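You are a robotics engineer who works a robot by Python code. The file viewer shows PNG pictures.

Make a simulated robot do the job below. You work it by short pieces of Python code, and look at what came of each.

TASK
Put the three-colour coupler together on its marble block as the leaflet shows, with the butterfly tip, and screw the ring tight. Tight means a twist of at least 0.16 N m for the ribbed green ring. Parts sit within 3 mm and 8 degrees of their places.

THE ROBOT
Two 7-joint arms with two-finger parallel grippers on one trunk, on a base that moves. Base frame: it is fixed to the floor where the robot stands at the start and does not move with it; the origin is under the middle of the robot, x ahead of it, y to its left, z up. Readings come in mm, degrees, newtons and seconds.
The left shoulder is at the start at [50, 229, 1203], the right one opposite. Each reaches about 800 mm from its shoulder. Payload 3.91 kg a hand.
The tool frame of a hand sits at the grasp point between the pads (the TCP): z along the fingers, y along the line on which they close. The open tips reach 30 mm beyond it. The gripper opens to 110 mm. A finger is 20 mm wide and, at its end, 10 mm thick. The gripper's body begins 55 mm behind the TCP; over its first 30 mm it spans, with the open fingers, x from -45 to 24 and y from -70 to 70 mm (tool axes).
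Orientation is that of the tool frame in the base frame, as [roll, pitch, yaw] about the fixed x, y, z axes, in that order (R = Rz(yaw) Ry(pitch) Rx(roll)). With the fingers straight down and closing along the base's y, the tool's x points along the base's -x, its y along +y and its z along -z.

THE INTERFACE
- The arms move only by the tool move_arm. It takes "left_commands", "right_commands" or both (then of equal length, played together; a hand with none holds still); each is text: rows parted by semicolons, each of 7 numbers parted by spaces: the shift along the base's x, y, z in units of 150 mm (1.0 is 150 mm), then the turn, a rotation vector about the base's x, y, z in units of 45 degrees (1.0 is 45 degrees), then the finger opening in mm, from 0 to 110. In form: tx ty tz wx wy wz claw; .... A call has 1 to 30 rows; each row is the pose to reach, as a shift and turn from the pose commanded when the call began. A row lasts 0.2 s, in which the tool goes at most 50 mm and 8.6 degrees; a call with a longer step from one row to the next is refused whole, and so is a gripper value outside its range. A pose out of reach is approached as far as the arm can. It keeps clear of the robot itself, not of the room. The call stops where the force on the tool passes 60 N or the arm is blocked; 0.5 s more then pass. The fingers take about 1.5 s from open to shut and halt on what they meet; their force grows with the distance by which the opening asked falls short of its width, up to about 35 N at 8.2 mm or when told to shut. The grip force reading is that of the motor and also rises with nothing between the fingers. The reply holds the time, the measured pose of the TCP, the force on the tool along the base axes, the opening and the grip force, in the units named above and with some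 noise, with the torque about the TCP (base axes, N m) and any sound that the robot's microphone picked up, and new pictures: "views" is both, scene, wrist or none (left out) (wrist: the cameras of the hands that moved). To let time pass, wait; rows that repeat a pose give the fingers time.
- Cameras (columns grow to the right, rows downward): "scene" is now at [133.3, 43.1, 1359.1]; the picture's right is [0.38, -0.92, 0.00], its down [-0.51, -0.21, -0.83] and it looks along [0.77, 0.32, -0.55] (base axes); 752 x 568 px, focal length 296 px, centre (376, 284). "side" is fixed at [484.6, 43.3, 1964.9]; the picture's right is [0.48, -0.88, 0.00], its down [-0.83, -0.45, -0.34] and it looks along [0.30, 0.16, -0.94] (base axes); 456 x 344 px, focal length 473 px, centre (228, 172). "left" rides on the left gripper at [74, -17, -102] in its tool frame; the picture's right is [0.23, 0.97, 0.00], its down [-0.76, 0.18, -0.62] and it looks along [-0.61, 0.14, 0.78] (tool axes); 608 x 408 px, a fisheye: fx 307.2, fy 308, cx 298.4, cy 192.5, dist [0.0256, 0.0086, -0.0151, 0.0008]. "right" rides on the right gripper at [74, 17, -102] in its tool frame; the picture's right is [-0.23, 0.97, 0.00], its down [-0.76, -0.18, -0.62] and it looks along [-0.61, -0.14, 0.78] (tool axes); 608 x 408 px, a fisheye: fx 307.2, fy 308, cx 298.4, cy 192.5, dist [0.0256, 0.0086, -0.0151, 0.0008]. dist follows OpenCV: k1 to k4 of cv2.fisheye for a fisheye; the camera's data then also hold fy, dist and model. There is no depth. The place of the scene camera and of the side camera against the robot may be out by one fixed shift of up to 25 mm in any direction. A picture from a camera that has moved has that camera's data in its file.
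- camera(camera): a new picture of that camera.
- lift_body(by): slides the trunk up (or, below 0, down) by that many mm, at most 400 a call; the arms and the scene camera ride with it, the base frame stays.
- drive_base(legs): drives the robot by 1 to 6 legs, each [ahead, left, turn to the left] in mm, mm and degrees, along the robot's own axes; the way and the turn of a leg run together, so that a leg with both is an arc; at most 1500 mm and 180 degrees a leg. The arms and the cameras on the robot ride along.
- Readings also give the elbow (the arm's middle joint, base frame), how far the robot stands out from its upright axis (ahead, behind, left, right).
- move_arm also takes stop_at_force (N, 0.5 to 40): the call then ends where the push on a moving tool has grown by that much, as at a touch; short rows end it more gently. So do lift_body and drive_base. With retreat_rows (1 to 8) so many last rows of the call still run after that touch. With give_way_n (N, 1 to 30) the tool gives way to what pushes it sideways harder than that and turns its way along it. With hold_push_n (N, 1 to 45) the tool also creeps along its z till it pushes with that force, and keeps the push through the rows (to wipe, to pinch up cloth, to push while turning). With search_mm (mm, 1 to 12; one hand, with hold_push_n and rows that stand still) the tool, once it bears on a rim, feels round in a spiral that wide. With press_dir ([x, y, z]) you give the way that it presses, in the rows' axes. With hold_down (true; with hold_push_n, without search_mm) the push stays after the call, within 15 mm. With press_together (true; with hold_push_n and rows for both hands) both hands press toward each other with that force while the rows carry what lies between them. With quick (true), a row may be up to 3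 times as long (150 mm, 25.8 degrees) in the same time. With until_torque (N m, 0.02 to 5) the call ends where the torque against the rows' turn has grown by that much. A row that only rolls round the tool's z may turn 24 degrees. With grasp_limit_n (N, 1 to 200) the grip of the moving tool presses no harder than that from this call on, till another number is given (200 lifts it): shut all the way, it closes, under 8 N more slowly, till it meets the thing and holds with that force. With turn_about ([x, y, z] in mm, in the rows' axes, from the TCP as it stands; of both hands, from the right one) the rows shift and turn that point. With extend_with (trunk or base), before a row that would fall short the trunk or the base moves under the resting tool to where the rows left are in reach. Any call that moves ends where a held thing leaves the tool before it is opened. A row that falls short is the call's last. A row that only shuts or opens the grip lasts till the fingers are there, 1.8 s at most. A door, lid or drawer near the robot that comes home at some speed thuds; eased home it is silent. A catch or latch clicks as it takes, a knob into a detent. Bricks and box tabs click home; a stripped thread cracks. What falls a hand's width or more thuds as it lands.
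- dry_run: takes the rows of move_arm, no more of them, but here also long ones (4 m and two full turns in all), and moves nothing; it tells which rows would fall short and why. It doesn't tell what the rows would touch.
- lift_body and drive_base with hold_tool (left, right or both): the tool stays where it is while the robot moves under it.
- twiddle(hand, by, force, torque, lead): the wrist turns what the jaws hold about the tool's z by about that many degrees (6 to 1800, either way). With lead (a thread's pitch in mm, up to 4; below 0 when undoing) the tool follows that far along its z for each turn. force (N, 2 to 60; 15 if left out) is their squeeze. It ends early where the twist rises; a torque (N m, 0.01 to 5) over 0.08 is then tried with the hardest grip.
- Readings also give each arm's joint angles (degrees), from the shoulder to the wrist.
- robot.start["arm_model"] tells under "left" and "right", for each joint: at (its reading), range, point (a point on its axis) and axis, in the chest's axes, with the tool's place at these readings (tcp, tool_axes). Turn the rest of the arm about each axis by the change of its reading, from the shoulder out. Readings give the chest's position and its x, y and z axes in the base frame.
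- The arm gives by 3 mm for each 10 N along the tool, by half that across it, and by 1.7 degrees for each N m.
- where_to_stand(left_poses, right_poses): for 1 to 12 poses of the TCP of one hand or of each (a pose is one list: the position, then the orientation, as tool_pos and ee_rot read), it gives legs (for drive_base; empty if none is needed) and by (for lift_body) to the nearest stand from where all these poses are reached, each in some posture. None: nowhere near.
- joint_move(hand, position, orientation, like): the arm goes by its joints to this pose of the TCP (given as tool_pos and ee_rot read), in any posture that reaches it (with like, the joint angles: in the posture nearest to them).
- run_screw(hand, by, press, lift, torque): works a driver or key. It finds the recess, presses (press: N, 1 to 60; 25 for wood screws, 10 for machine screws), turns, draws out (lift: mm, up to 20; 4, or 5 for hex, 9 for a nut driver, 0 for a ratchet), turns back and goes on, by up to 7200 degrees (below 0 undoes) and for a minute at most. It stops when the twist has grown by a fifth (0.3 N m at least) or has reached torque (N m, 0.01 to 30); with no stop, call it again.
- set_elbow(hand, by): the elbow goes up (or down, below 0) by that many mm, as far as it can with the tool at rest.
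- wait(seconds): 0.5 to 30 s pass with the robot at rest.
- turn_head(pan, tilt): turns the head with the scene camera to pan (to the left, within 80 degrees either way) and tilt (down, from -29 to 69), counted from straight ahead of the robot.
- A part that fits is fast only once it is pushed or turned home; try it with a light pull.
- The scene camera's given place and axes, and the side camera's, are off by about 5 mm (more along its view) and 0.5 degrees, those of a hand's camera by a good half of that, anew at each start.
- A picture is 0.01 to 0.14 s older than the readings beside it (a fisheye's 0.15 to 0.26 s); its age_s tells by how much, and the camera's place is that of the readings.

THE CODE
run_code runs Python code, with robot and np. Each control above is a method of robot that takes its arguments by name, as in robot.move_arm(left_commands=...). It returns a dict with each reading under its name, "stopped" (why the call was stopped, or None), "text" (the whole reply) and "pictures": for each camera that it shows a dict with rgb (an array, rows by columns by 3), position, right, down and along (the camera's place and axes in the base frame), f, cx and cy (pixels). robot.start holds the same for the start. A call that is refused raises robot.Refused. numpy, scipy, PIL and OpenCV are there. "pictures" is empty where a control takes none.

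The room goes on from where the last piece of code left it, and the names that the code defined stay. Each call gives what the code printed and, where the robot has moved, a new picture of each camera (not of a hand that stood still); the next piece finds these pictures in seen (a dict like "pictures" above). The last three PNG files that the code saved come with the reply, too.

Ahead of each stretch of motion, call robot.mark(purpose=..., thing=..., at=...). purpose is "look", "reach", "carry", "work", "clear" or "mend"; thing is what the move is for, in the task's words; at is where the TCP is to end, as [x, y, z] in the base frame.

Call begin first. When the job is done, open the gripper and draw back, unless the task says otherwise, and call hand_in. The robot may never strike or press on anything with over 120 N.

Request:
begin()

```text
The code runs in /workdir/runs/start0.
t: 0.0
left_tool_pos: [219.8, 275.0, 1225.9]
left_ee_rot: [-180.0, 0.0, 180.0]
left_ft_force: [0.3, -0.3, -0.5]
left_torque: [-0.01, -0.03, 0.0]
left_grip_width: 109.7
left_grasp_force: 0.2
left_joint angles: [20.6, 124.6, 20.8, 133.6, -36.6, 94.0, -134.3]
left_elbow: [4.1, 479.0, 1378.1]
right_tool_pos: [416.6, 2.5, 1146.0]
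right_ee_rot: [-179.9, -0.1, -180.0]
right_ft_force: [-1.3, 0.7, -1.0]
right_torque: [-0.04, -0.01, 0.01]
right_grip_width: 110.2
right_grasp_force: 0.1
right_joint angles: [98.8, 13.0, -76.3, 91.8, -80.6, 105.3, -98.9]
right_elbow: [351.7, -279.7, 1252.8]
trunk travel left (down, up): [-423.0, 80.0]
robot x, y, heading: [0.2, 1.2, 0.2]
stands out: [461.0, 295.0, 554.0, 340.0]
chest position: [-0.0, -0.0, 1202.9]
chest axes: [[1.0, 0.0, 0.0], [0.0, 1.0, 0.0], [0.0, 0.0, 1.0]]
head pan, tilt: [22.5, 33.7]
at 0 s; pictures: scene, right, left, side
```

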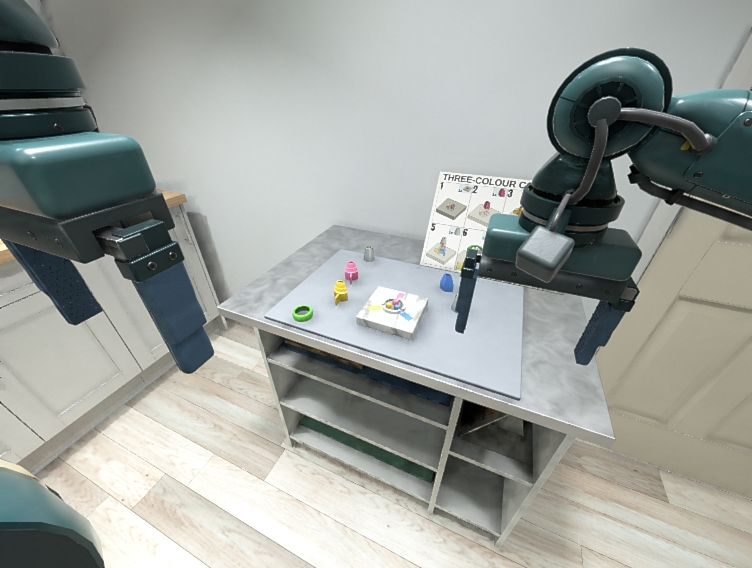

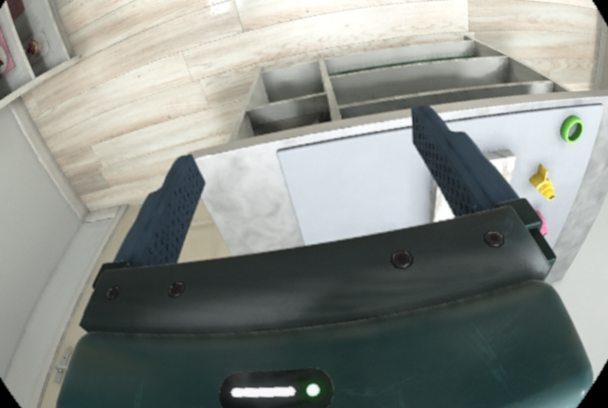

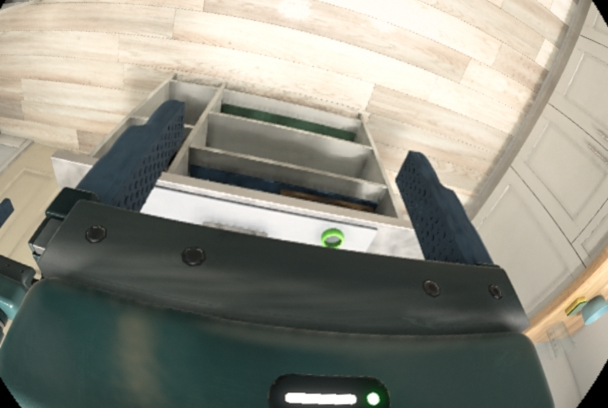

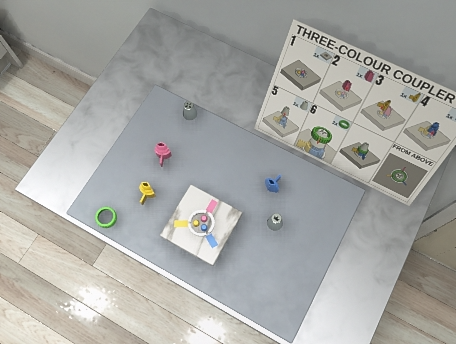

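```python
from PIL import Image
import cv2, os
print(os.getcwd())
S=robot.start
print(S.keys())
for k,p in S['pictures'].items():
    print(k,{a:(b if a!='rgb' else b.shape) for a,b in p.items()})
def crop(p,box,s,name):
    im=Image.fromarray(p['rgb'] if isinstance(p,dict) else p).crop(box)
    im=im.resize((int(im.width*s),int(im.height*s)),Image.LANCZOS); im.save(name)
crop(S['pictures']['side'],(246,10,456,210),5,'a.png')
crop(S['pictures']['side'],(80,85,300,275),5,'b.png')
crop(S['pictures']['scene'],(280,160,540,350),4,'c.png')
print(S['arm_model'])
```

```text
/workdir/runs/start0
dict_keys(['stopped', 'text', 't', 'left_tool_pos', 'left_ee_rot', 'left_ft_force', 'left_torque', 'left_grip_width', 'left_grasp_force', 'left_joint angles', 'left_elbow', 'right_tool_pos', 'right_ee_rot', 'right_ft_force', 'right_torque', 'right_grip_width', 'right_grasp_force', 'right_joint angles', 'right_elbow', 'trunk travel left (down, up)', 'robot x, y, heading', 'stands out', 'chest position', 'chest axes', 'head pan, tilt', 'pictures', 'arm_model'])
scene {'position': array([ 133.3,   43.1, 1359.1]), 'right': array([ 0.3826, -0.9239,  0.    ]), 'down': array([-0.5122, -0.2121, -0.8323]), 'along': array([ 0.7689,  0.3184, -0.5544]), 'f': 296.3, 'cx': 376.0, 'cy': 284.0, 'age_s': 0.101, 'rgb': (568, 752, 3)}
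right {'position': array([ 344. ,   19.6, 1248.8]), 'right': array([ 2.270e-01,  9.739e-01, -4.000e-04]), 'down': array([ 0.7606, -0.1771,  0.6246]), 'along': array([ 0.6082, -0.1421, -0.781 ]), 'f': 307.2, 'cx': 298.4, 'cy': 192.5, 'fy': 308.0, 'dist': array([ 0.0256,  0.0086, -0.0151,  0.0008]), 'model': 'fisheye', 'age_s': 0.222, 'rgb': (408, 608, 3)}
left {'position': array([ 145.9,  257.7, 1329.3]), 'right': array([-2.276e-01,  9.738e-01,  8.000e-04]), 'down': array([0.7618, 0.1776, 0.623 ]), 'along': array([ 0.6065,  0.1424, -0.7822]), 'f': 307.2, 'cx': 298.4, 'cy': 192.5, 'fy': 308.0, 'dist': array([ 0.0256,  0.0086, -0.0151,  0.0008]), 'model': 'fisheye', 'age_s': 0.207, 'rgb': (408, 608, 3)}
side {'position': array([ 484.6,   43.3, 1964.9]), 'right': array([ 0.4769, -0.879 ,  0.    ]), 'down': array([-0.8266, -0.4485, -0.3401]), 'along': array([ 0.2989,  0.1622, -0.9404]), 'f': 472.6, 'cx': 228.0, 'cy': 172.0, 'age_s': 0.106, 'rgb': (344, 456, 3)}
{'left': {'at': [20.62, 124.61, 20.8, 133.59, -36.61, 94.01, -134.31], 'range': [[-66.0, 170.0], [-23.0, 147.0], [-147.0, 147.0], [2.0, 144.0], [-164.0, 164.0], [-115.0, 115.0], [-172.0, 172.0]], 'point': [[50.0, 164.6, 0.0], [50.0, 229.0, 0.0], [31.4, 305.5, 49.4], [3.4, 480.1, 176.9], [78.1, 420.7, 199.6], [220.3, 275.2, 213.9], [220.3, 275.2, 158.9]], 'axis': [[0.0, -1.0, 0.0], [0.9359, 0.0, 0.3521], [0.2, -0.823, -0.5316], [0.6033, 0.531, -0.595], [-0.6971, 0.7136, -0.0701], [0.7153, 0.6988, -0.0001], [-0.0001, 0.0002, 1.0]], 'slides': [False, False, False, False, False, False, False], 'tcp': [220.3, 275.1, 23.9], 'tool_axes': [[-1.0, -0.0003, -0.0001], [-0.0003, 1.0, -0.0002], [0.0001, -0.0002, -1.0]]}, 'right': {'at': [98.78, 13.01, -76.25, 91.78, -80.64, 105.27, -98.95], 'range': [[-66.0, 170.0], [-23.0, 147.0],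 [-147.0, 147.0], [2.0, 144.0], [-164.0, 164.0], [-115.0, 115.0], [-172.0, 172.0]], 'point': [[50.0, -164.6, 0.0], [50.0, -229.0, 0.0], [139.6, -249.9, 13.8], [352.1, -279.9, 51.4], [385.9, -192.3, 79.9], [416.4, 2.1, 133.6], [416.4, 2.1, 78.6]], 'axis': [[0.0, -1.0, 0.0], [0.1526, 0.0, -0.9883], [0.9629, -0.2252, 0.1486], [-0.2011, -0.2315, 0.9518], [0.1499, 0.953, 0.2634], [-0.9879, 0.1554, 0.0], [0.0, 0.0, -1.0]], 'slides': [False, False, False, False, False, False, False], 'tcp': [416.4, 2.1, -56.4], 'tool_axes': [[-1.0, -0.0001, 0.0], [-0.0001, 1.0, 0.0], [0.0, 0.0, -1.0]]}}
at 0 s; pictures: a.png, b.png, c.png
```

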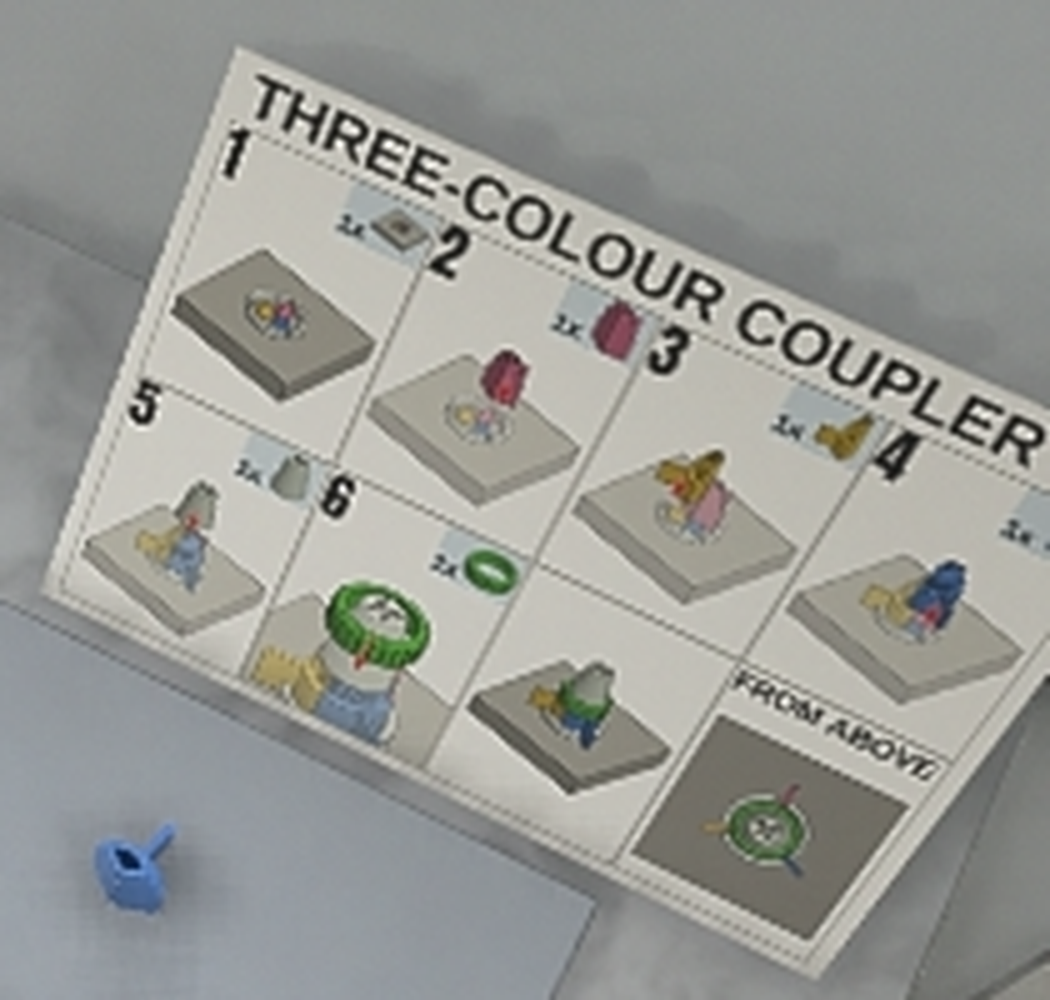

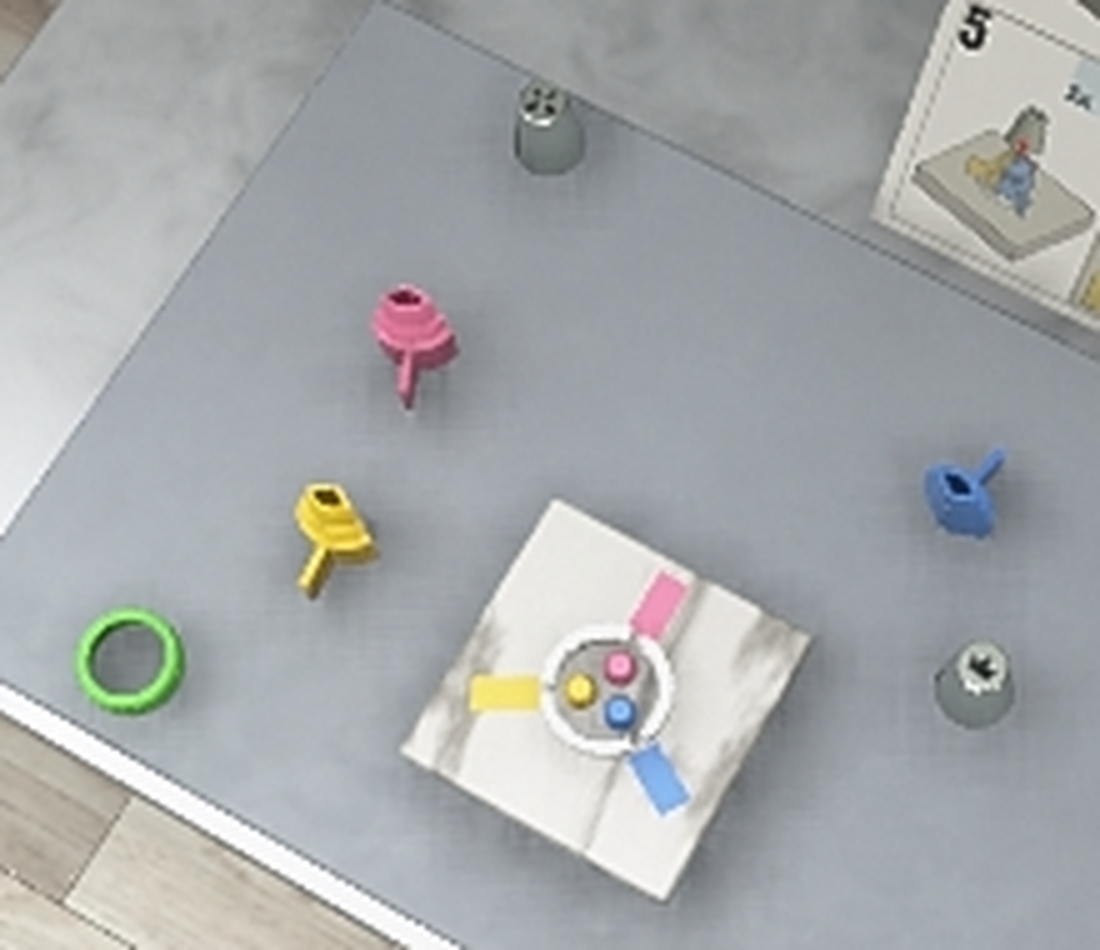

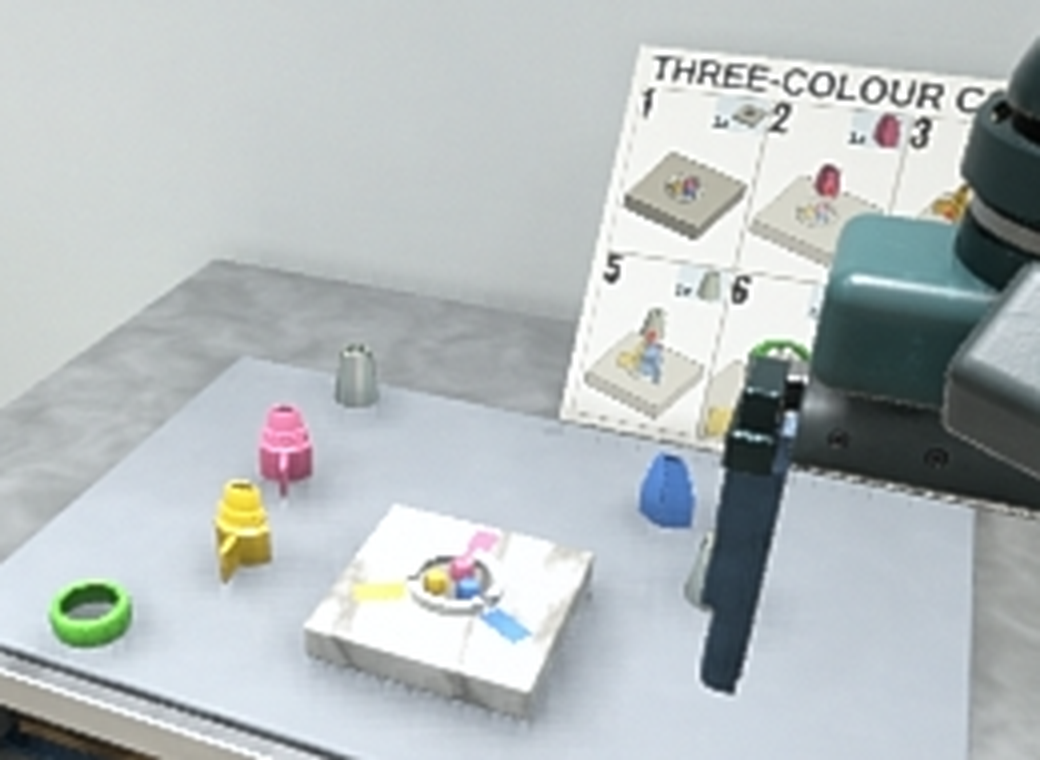

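```python
from scipy.spatial.transform import Rotation as Rot
np.set_printoptions(precision=2,suppress=True,linewidth=160)
def snap(cam,n=1):
    ps=[robot.camera(camera=cam)['pictures'][cam] for i in range(n)]
    p=dict(ps[-1]); p['rgb']=np.clip(np.mean([q['rgb'].astype(float) for q in ps],0)+.5,0,255).astype(np.uint8)
    for k in ('position','right','down','along'): p[k]=np.mean([q[k] for q in ps],0)
    return p
def ray(p,u,v):
    if p.get('model')=='fisheye':
        K=np.array([[p['f'],0,p['cx']],[0,p['fy'],p['cy']],[0,0,1.]])
        x,y=cv2.fisheye.undistortPoints(np.array([[[u,v]]],float),K,np.array(p['dist'],float))[0,0]
    else: x,y=(u-p['cx'])/p['f'],(v-p['cy'])/p['f']
    d=x*np.array(p['right'])+y*np.array(p['down'])+np.array(p['along'])
    return np.array(p['position'],float),d/np.linalg.norm(d)
def proj(p,P):
    P=np.atleast_2d(np.array(P,float))-p['position']
    c=np.stack([P@p['right'],P@p['down'],P@p['along']],1)
    if p.get('model')=='fisheye':
        r=np.hypot(c[:,0],c[:,1]); th=np.arctan2(r,c[:,2]); k=p['dist']
        td=th*(1+k[0]*th**2+k[1]*th**4+k[2]*th**6+k[3]*th**8)
        return np.stack([p['cx']+p['f']*td*c[:,0]/np.maximum(r,1e-9),p['cy']+p['fy']*td*c[:,1]/np.maximum(r,1e-9)],1)
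    return np.stack([p['cx']+p['f']*c[:,0]/c[:,2],p['cy']+p['f']*c[:,1]/c[:,2]],1)
def onz(p,u,v,z):
    o,d=ray(p,u,v); return o+d*(z-o[2])/d[2]
def tri(obs):
    A=np.zeros((3,3));b=np.zeros(3);rs=[ray(*o) for o in obs]
    for o,d in rs:
        M=np.eye(3)-np.outer(d,d);A+=M;b+=M@o
    X=np.linalg.solve(A,b)
    return X,[float(np.linalg.norm(np.cross(X-o,d)).round(1)) for o,d in rs]
from PIL import ImageDraw
def gcrop(p,box,s,name,step=10,pts=None,lines=None,gamma=1):
    a=p['rgb'] if isinstance(p,dict) else p
    if gamma!=1: a=(255*(a/255.)**gamma).astype(np.uint8)
    im=Image.fromarray(a).crop(box)
    im=im.resize((int(im.width*s),int(im.height*s)),Image.BICUBIC); d=ImageDraw.Draw(im)
    T=lambda u,v:((u-box[0]+.5)*s,(v-box[1]+.5)*s)
    if step:
        for u in range((box[0]//step+1)*step,box[2],step):
            x=T(u,0)[0]; d.line([(x,0),(x,8)],fill=(255,0,0)); d.text((x+2,8),str(u),fill=(255,0,0))
            for v in range((box[1]//step+1)*step,box[3],step):
                y=T(0,v)[1]; d.point([(x,y),(x+1,y),(x,y+1),(x-1,y),(x,y-1)],fill=(255,0,0))
        for v in range((box[1]//step+1)*step,box[3],step):
            y=T(0,v)[1]; d.line([(0,y),(8,y)],fill=(255,0,0)); d.text((10,y-5),str(v),fill=(255,0,0))
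    if pts is not None:
        for u,v in pts:
            x,y=T(u,v); d.ellipse([x-2,y-2,x+2,y+2],outline=(0,255,255))
    if lines is not None:
        for L in lines: d.line([T(u,v) for u,v in L],fill=(0,255,255))
    if name: im.save(name)
    return im
side0=snap('side',12); scene0=snap('scene',12)
print(side0['position'],scene0['position'])
gcrop(side0,(85,90,205,240),8,'a.png')
gcrop(side0,(155,165,295,270),8,'b.png')
gcrop(scene0,(285,235,465,345),7,'c.png')
```

```text
[ 484.6   43.3 1964.9] [ 133.3   43.1 1359.1]
at 0 s; pictures: a.png, b.png, c.png
```

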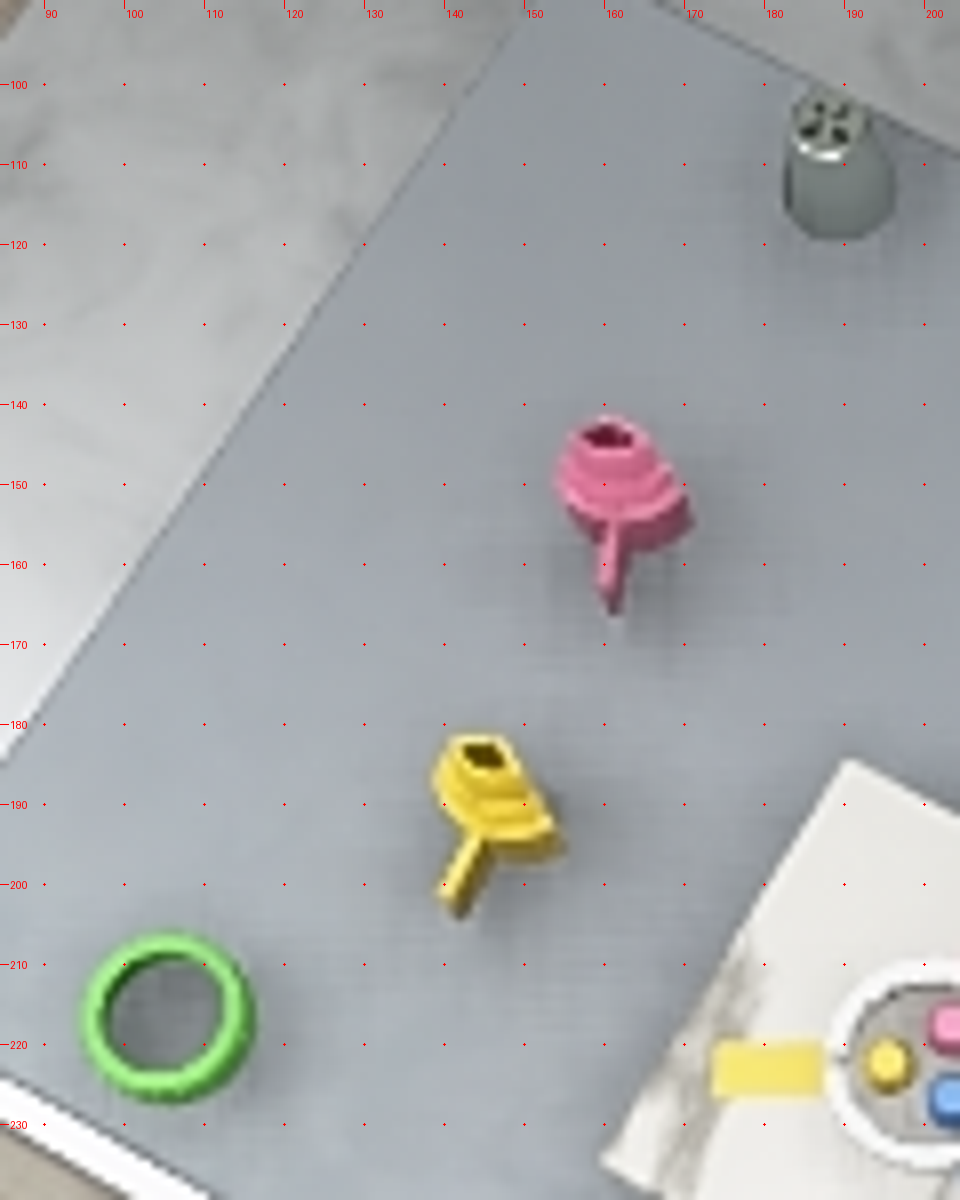

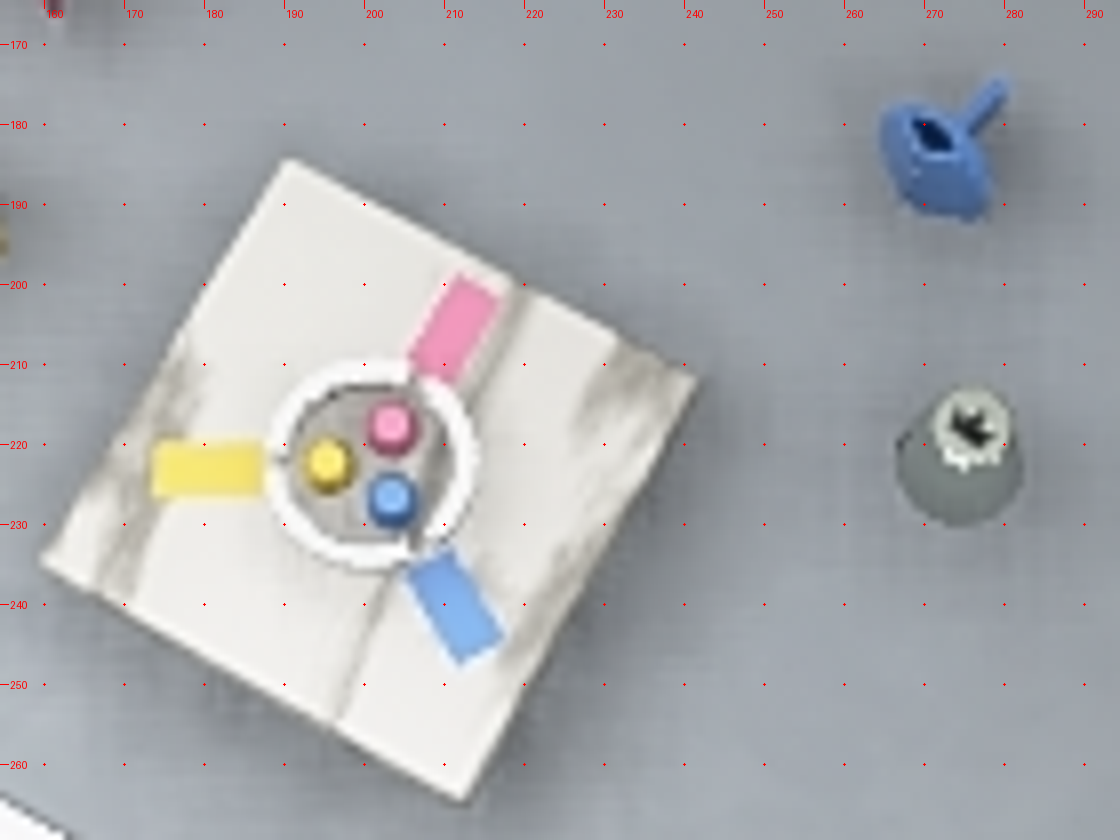

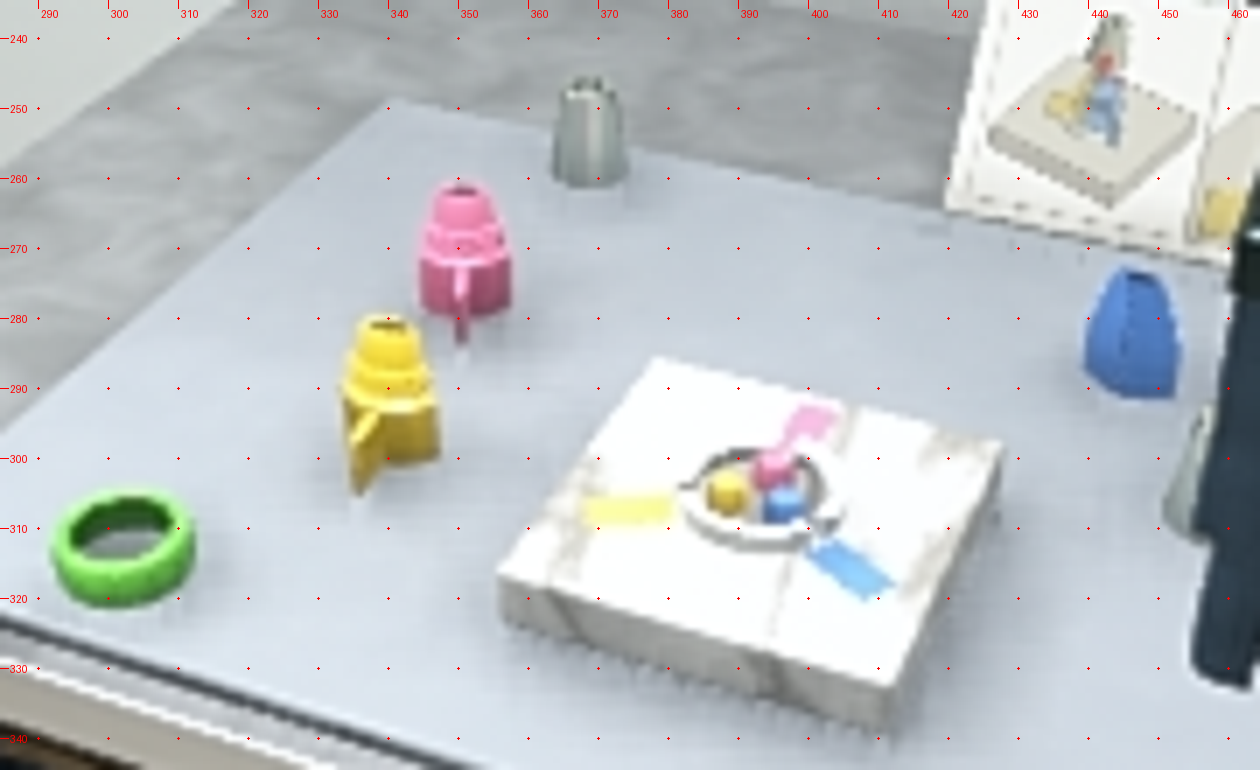

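```python
pairs={'blkFL':((190.3,184.2),(377.7,285.6)),'blkFR':((241.7,211.5),(427.6,297.5)),'blkNR':((212.5,264.7),(412,332.5)),'blkNL':((159.5,234.6),(355.4,316.2)),
'pinktop':((160.3,144),(350.5,261.8)),'yeltop':((144.8,183.8),(340.2,280.9)),'bluetop':((270.8,181.2),(447.2,274)),'bftip':((187.8,105),(368.8,246.8)),
'ringtop':((104.7,216),(301.8,310)),'pinkpeg':((203.3,217.3),(395,300.3)),'yelpeg':((195.2,222),(388.3,303.5)),'bluepeg':((203.4,226.3),(396.3,305.6)),
'pinkfinbot':((161,166.3),(350.6,283.5)),'yelfinbot':((142,204.3),(335.6,305.2)),'yelmark':((173.4,223),(367.7,307.5)),'bluemark':((214.7,245.8),(410,319))}
for k,(a,b) in pairs.items():
    X,e=tri([(side0,*a),(scene0,*b)]); print(k,X,e)
R0=snap('right',8);L0=snap('left',8)
gcrop(R0,(420,95,608,250),6,'a.png')
# rectify leaflet
src=np.float32([[293.3,19],[254.4,127.5],[408.5,205],[486,98]])
gcrop(side0,(246,10,456,210),6,'b.png',step=0)
gcrop(side0,(290,115,425,205),9,'c.png',step=0)
```

```text
blkFL [750.07 290.91 910.57] [2.5, 2.5]
blkFR [749.77 153.34 909.57] [2.0, 2.0]
blkNR [611.48 153.29 907.78] [1.8, 1.8]
blkNL [612.87 291.97 908.97] [2.1, 2.1]
pinktop [796.17 395.82 937.93] [1.4, 1.4]
yeltop [694.4  375.03 938.6 ] [1.1, 1.1]
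bluetop [838.54 124.89 936.42] [1.4, 1.4]
bftip [920.22 393.07 929.38] [0.9, 0.9]
ringtop [590.31 427.19 902.98] [1.9, 1.9]
pinkpeg [693.41 222.41 919.9 ] [1.8, 1.8]
yelpeg [675.13 233.19 919.74] [1.8, 1.8]
bluepeg [675.41 212.37 919.19] [2.1, 2.1]
pinkfinbot [761.77 380.91 887.61] [1.4, 1.4]
yelfinbot [658.17 371.88 885.55] [2.2, 2.2]
yelmark [650.72 277.21 911.9 ] [1.9, 1.9]
bluemark [650.21 169.54 910.74] [2.2, 2.2]
at 0 s; pictures: a.png, b.png, c.png
```

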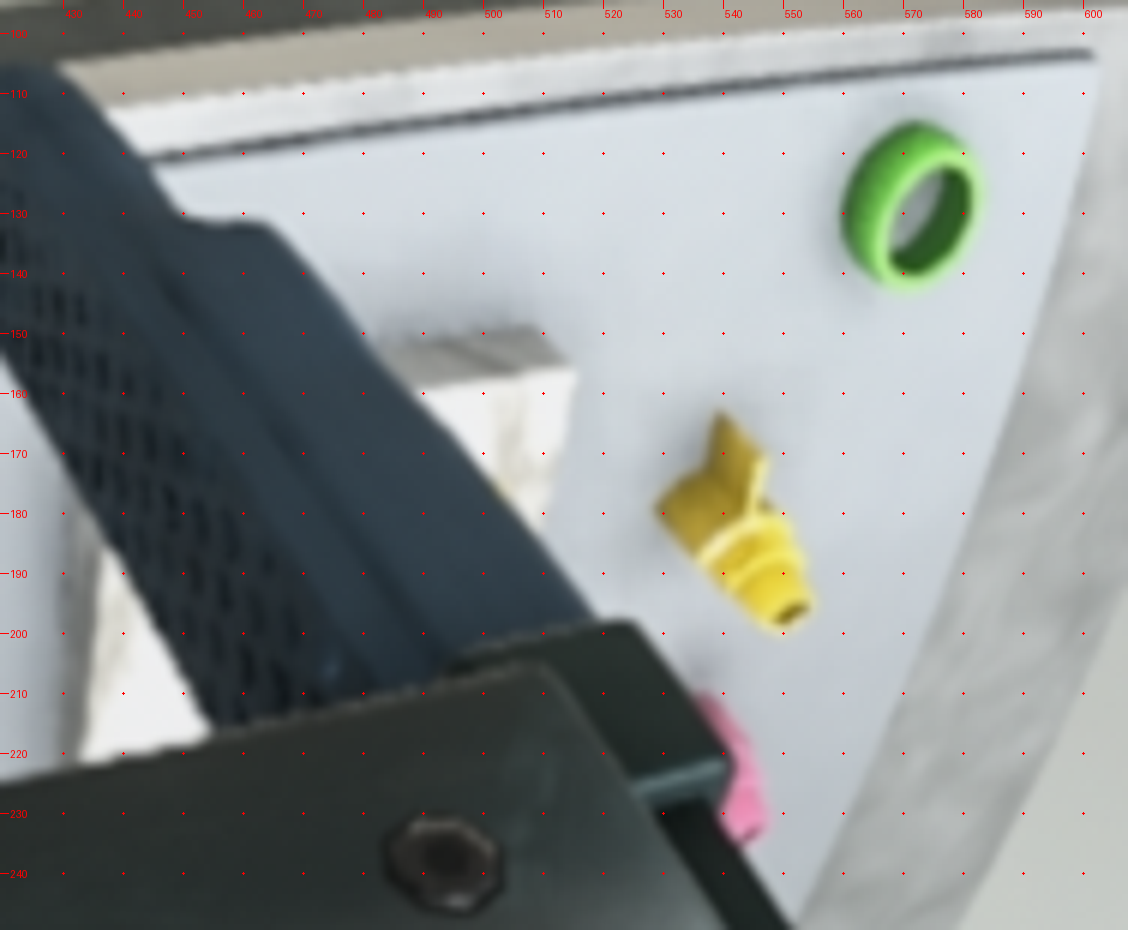

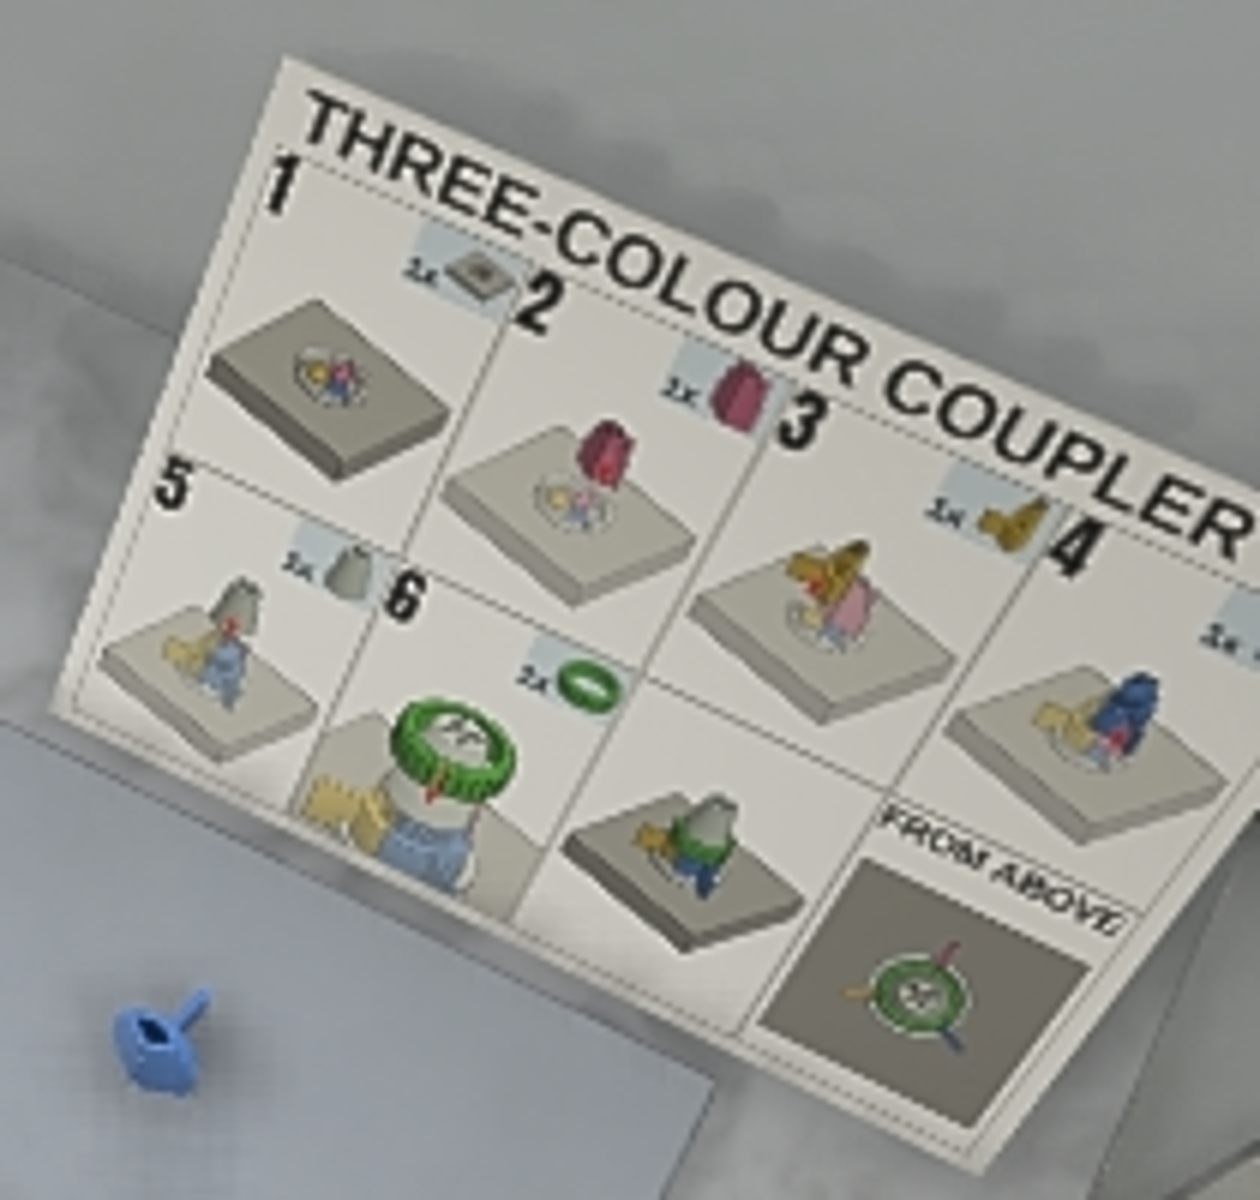

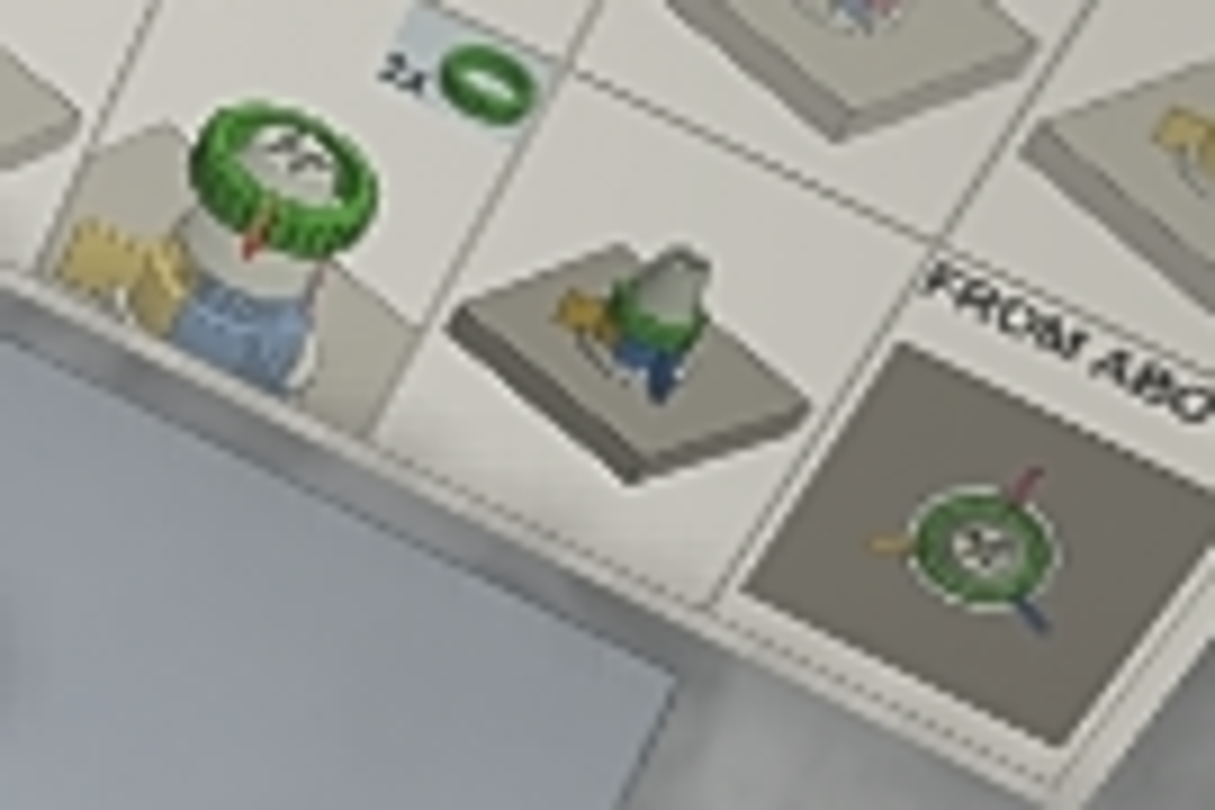

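```python
gcrop(L0,(130,170,430,270),4.5,'a.png',step=20)
gcrop(R0,(170,20,608,250),3,'b.png',step=20)
gcrop(scene0,(160,260,640,560),3,'c.png',step=20)
```

```text
at 0 s; pictures: a.png, b.png, c.png
```

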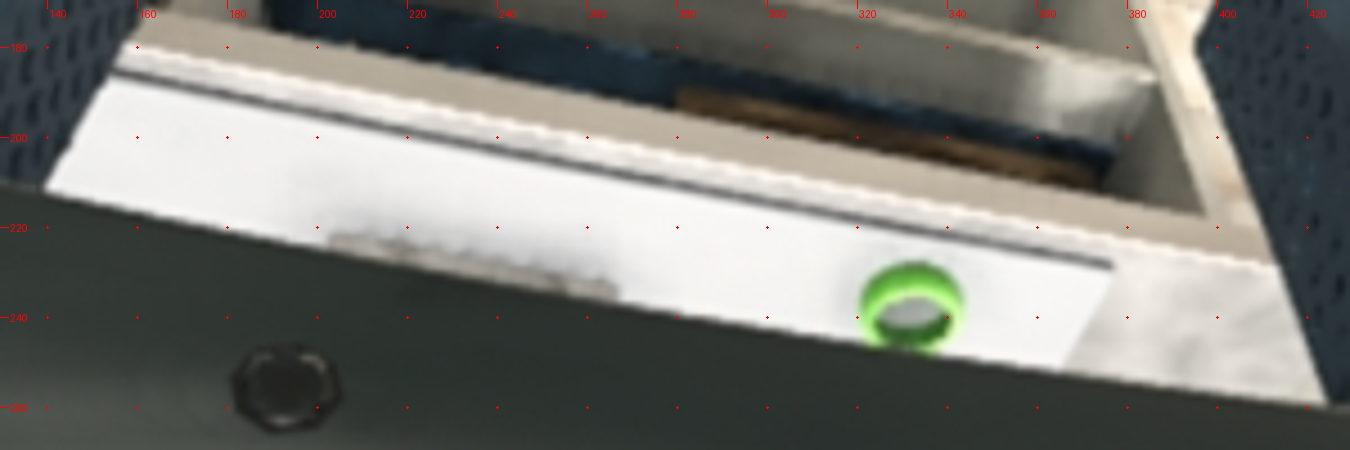

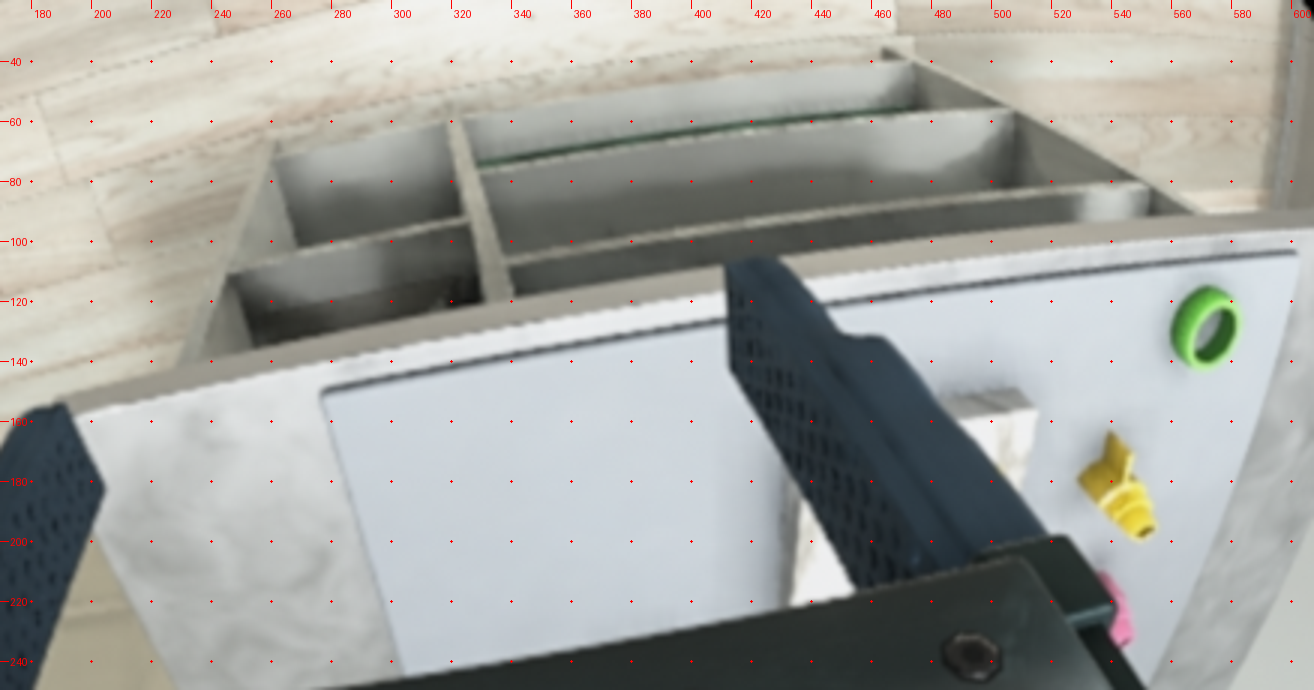

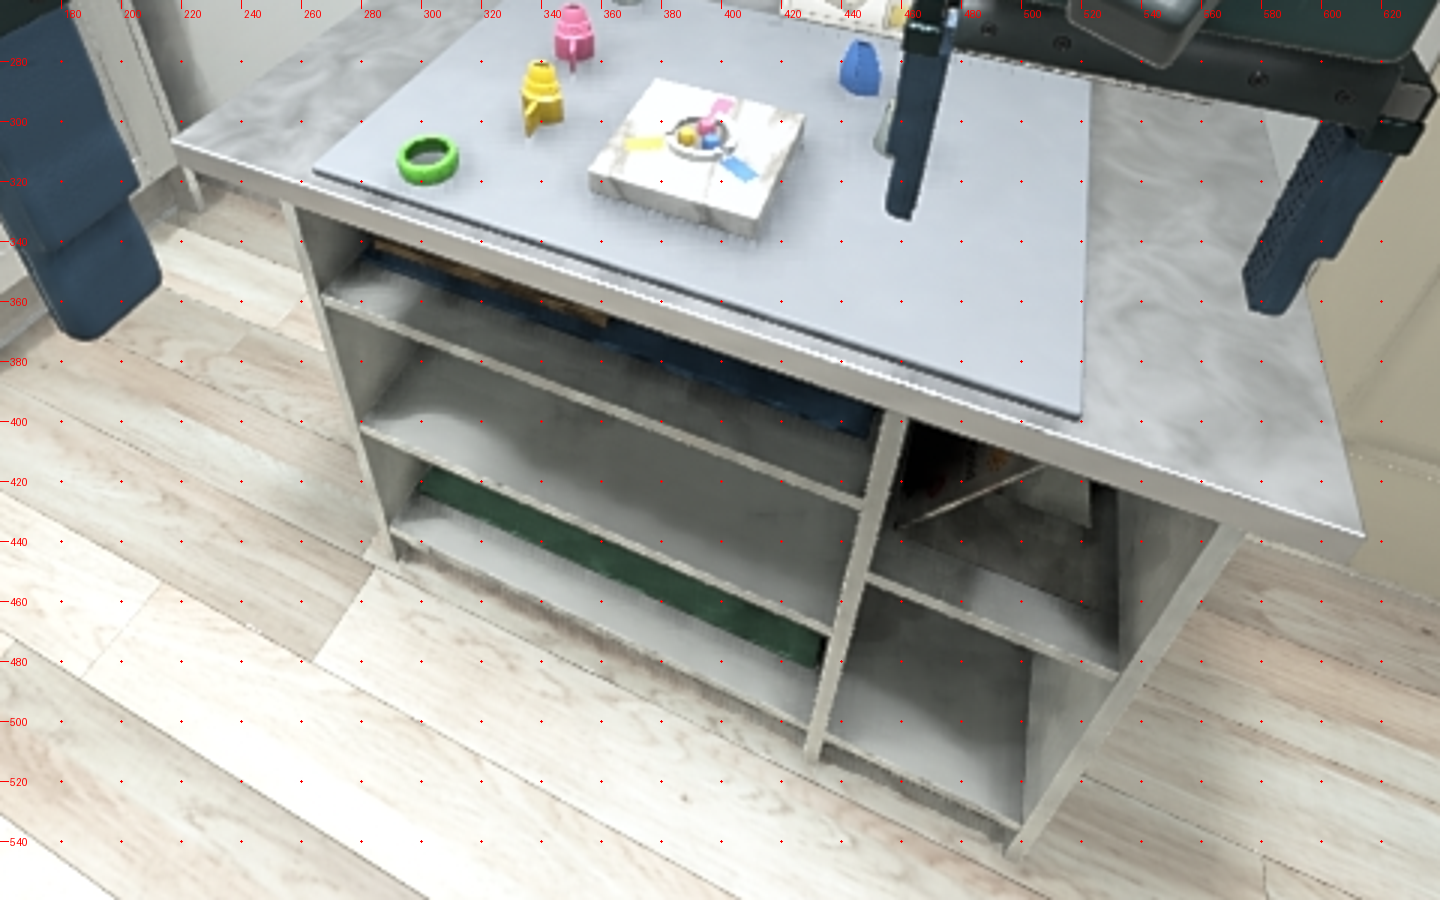

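```python
from scipy.optimize import least_squares
OBS=[]
for k,(a,b) in pairs.items(): OBS+= [(k,'side',side0,a),(k,'scene',scene0,b)]
OBS+=[('ringtop','right',R0,(574.3,131)),('ringtop','left',L0,(332,240.7)),('yeltop','right',R0,(551.3,196.5)),('yelfinbot','right',R0,(539.3,162.8)),('blkNL','right',R0,(515.2,155.7)),
('matNL','right',R0,(602,104.5)),('matNL','left',L0,(377,229.6)),('matNL','scene',scene0,(264,316)),('matNL','side',side0,(66,213.3)),
('matNR','right',R0,(276.7,151.7)),('matNR','scene',scene0,(520,397.3)),('matNR','side',side0,(291,341)),('pinktop','right',R0,(545,233))]
def adj(p,cam,x):
    q=dict(p); A=np.stack([p['right'],p['down'],p['along']],1)
    if cam in('left','right'):
        q['position']=p['position']+A@x[:3]
    else: q['position']=p['position']+x[:3]
    A=A@Rot.from_rotvec(np.radians(x[3:6])).as_matrix()
    q['right'],q['down'],q['along']=A.T
    return q
cams=['side','scene','left','right']
def BA(OBS,extra=None):
    names=sorted({o[0] for o in OBS})
    X0=np.array([tri([(o[2],*o[3]) for o in OBS if o[0]==n])[0] for n in names])
    def un(x):
        C={c:x[3+6*i:9+6*i].copy() for i,c in enumerate(cams)}
        for c in('side','scene'): C[c][:3]+=x[:3]
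        return C,dict(zip(names,x[27:].reshape(-1,3)))
    def f(x):
        C,X=un(x); r=[x[:3]/12]
        for i,c in enumerate(cams):
            s=1 if i<2 else .55
            r+=[x[3+6*i:6+6*i]/(4*s),x[6+6*i:9+6*i]/(.4*s)]
        for n,c,p,uv in OBS: r.append((proj(adj(p,c,C[c]),X[n])[0]-uv)/.6)
        if extra: r.append(extra(X))
        return np.concatenate(r)
    s=least_squares(f,np.r_[np.zeros(27),X0.ravel()],loss='soft_l1')
    return un(s.x)+(s,)
C,X,s=BA(OBS)
print(C); 
for k,v in X.items(): print(k,v)
print(s.fun[27:].reshape(-1,2).T*.6)
sc=adj(scene0,'scene',C['scene'])
zt=X['matNR'][2]-4
print('table',onz(sc,217,306.5,zt),onz(sc,614.5,438,zt),'feet',onz(sc,291,449,0),onz(sc,430,514,0),onz(sc,497,547,0))
```

```text
{'side': array([  7.77,  10.53, -10.28,   0.02,  -0.07,   0.12]), 'scene': array([  9.35,   8.31, -12.47,   0.01,  -0.08,  -0.01]), 'left': array([ 0.15,  0.4 ,  0.15, -0.04,  0.  , -0.03]), 'right': array([-0.62, -0.27, -0.41,  0.06, -0.01,  0.01])}
bftip [929.24 404.33 917.14]
blkFL [758.5  301.63 898.72]
blkFR [757.55 163.94 898.24]
blkNL [621.43 302.63 897.65]
blkNR [619.17 163.91 896.78]
bluemark [657.99 180.16 899.57]
bluepeg [683.44 223.02 907.71]
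bluetop [846.34 135.51 924.92]
matNL [564.74 531.15 869.  ]
matNR [559.93 -63.65 866.81]
pinkfinbot [770.54 392.11 875.43]
pinkpeg [701.49 233.11 908.34]
pinktop [804.27 407.86 925.74]
ringtop [599.22 438.3  889.72]
yelfinbot [666.63 383.07 873.74]
yelmark [659.02 288.03 900.14]
yelpeg [683.25 243.91 908.16]
yeltop [703.03 386.5  926.09]
[[-0.28  0.34 -0.15  0.18 -0.03  0.03  0.02  0.19 -0.4  -0.48  0.17 -0.4  -0.01  0.01  0.14 -0.19  0.25  0.18 -0.02  0.03 -0.02  0.02 -0.15  0.16  0.09 -0.11
  -0.21  0.06 -0.02  0.02 -0.21  0.22  0.07  0.39 -0.05 -0.12  0.04  0.45 -0.39 -0.05  0.27  0.12 -0.31  0.5  -0.73]
 [-0.07  0.06 -0.06  0.04 -0.01  0.01 -0.1  -0.18  0.14  0.04  0.08  0.05 -0.    0.    0.03 -0.03  0.16  0.26 -0.01  0.01 -0.    0.   -0.04  0.03  0.02 -0.02
   0.02 -0.05 -0.01  0.   -0.07  0.04 -0.03  0.33  0.13  0.03 -0.23 -0.49 -0.25 -0.19 -0.58  0.05 -0.01  0.36  0.4 ]]
table [553.25 677.9  862.81] [ 540.24 -210.24  862.81] feet [636.73 668.61   0.  ] [637.43  36.42   0.  ] [ 632.9  -204.53    0.  ]
at 0 s; pictures: none, as the robot has not moved
```

```python
sd=adj(side0,'side',C['side'])
for n,a,b in [('pink',(161.3,155),(160.1,163.8)),('yel',(143.9,194.3),(140,202.3)),('blue',(275.3,180.6),(279.8,174.6))]:
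    A=onz(sd,*a,896);B=onz(sd,*b,896);print(n,A,B,np.degrees(np.arctan2(*(B-A)[1::-1])),np.linalg.norm(B-A))
print('star',onz(sd,275.8,218,917))
print('leaflet',onz(sd,254.4,127.5,866),onz(sd,408.5,205,866), tri([(sd,293.3,19),(sc,439.5,171)]))
print('rim',[onz(sd,u,222.5,902) for u in(187.5,190.5,211.3,214.3)])
print('ring',[onz(sd,u,216,889) for u in(94.5,97.3,112.3,116)])
print('tip',[onz(sd,u,113,873) for u in(182.3,196.5)],[onz(sd,u,105,917) for u in(183,192.6)])
AM=S['arm_model']
def fk(h,q):
    m=AM[h]; R=np.eye(3); t=np.zeros(3); pts=[]
    for i in range(7):
        a=np.array(m['axis'][i]);a=a/np.linalg.norm(a);p=np.array(m['point'][i])
        pts.append(R@p+t)
        Ri=Rot.from_rotvec(a*np.radians(q[i]-m['at'][i])).as_matrix()
        t=R@(p-Ri@p)+t; R=R@Ri
    return R@np.array(m['tcp'])+t, R@np.array(m['tool_axes']).T, np.array(pts)
def Rpsi(psi):
    c,s_=np.cos(np.radians(psi)),np.sin(np.radians(psi))
    return np.array([[c,s_,0],[s_,-c,0],[0,0,-1.]])
def eul(R): return list(map(float,Rot.from_matrix(R).as_euler('xyz',degrees=True)))
def ik(h,P,R,chest,q0=None):
    m=AM[h]; q0=np.array(m['at'] if q0 is None else q0); rg=np.array(m['range'])
    def f(q):
        p,Rr,_=fk(h,q)
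        return np.r_[p+chest-P,Rot.from_matrix(Rr@R.T).as_rotvec()*200,(q-q0)*.003]
    s=least_squares(f,np.clip(q0,rg[:,0]+1,rg[:,1]-1),bounds=(rg[:,0],rg[:,1]))
    return s.x,np.linalg.norm(s.fun[:6])
P=np.array(AM['left']['point']);print(np.linalg.norm(P[3]-P[1]),np.linalg.norm(P[5]-P[3]))
poses=[([778,396,910],205),([724,233,935],0),([676,384,910],185),([672,262,935],120),([929,404,912],180),([599,438,905],180),([689,233,960],180)]
print(robot.where_to_stand(left_poses=[p+eul(Rpsi(a)) for p,a in poses])['text'])
print(robot.where_to_stand(left_poses=[p+eul(Rpsi(a)) for p,a in poses],right_poses=[[872,128,910]+eul(Rpsi(165)),[672,204,935]+eul(Rpsi(60))])['text'])
print(robot.where_to_stand(left_poses=[p+eul(Rpsi(a)) for p,a in poses]+[[872,128,910]+eul(Rpsi(165)),[672,204,935]+eul(Rpsi(60))])['text'])
```

```text
pink [790.46 400.37 896.  ] [769.6  391.13 896.  ] -156.0950783402018 22.808754358702302
yel [686.06 384.88 896.  ] [665.17 382.57 896.  ] -173.69616068274598 21.02255769815343
blue [862.65 129.1  896.  ] [881.23 126.4  896.  ] -8.259751623751578 18.774220882945126
star [776.01  86.9  917.  ]
leaflet [975.44 241.26 866.  ] [ 969.02 -176.02  866.  ] (array([1124.51,  241.01, 1124.27]), [0.7, 0.7])
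rim [array([674.99, 259.88, 902.  ]), array([678.24, 253.86, 902.  ]), array([700.78, 212.11, 902.  ]), array([704.04, 206.09, 902.  ])]
ring [array([588.04, 460.15, 889.  ]), array([591.13, 454.43, 889.  ]), array([607.68, 423.78, 889.  ]), array([611.76, 416.22, 889.  ])]
tip [array([921.25, 420.52, 873.  ]), array([938.44, 388.65, 873.  ])] [array([923.58, 415.16, 917.  ]), array([934.8 , 394.35, 917.  ])]
310.67085476433095 300.66363265283684
legs: [[300.0, 75.0, 0.0], [0.0, 0.0, -30.0]]
by: 0.0
legs: None
by: None
legs: [[300.0, 75.0, 0.0], [0.0, 0.0, -30.0]]
by: 0.0
at 0 s; pictures: scene, side
```

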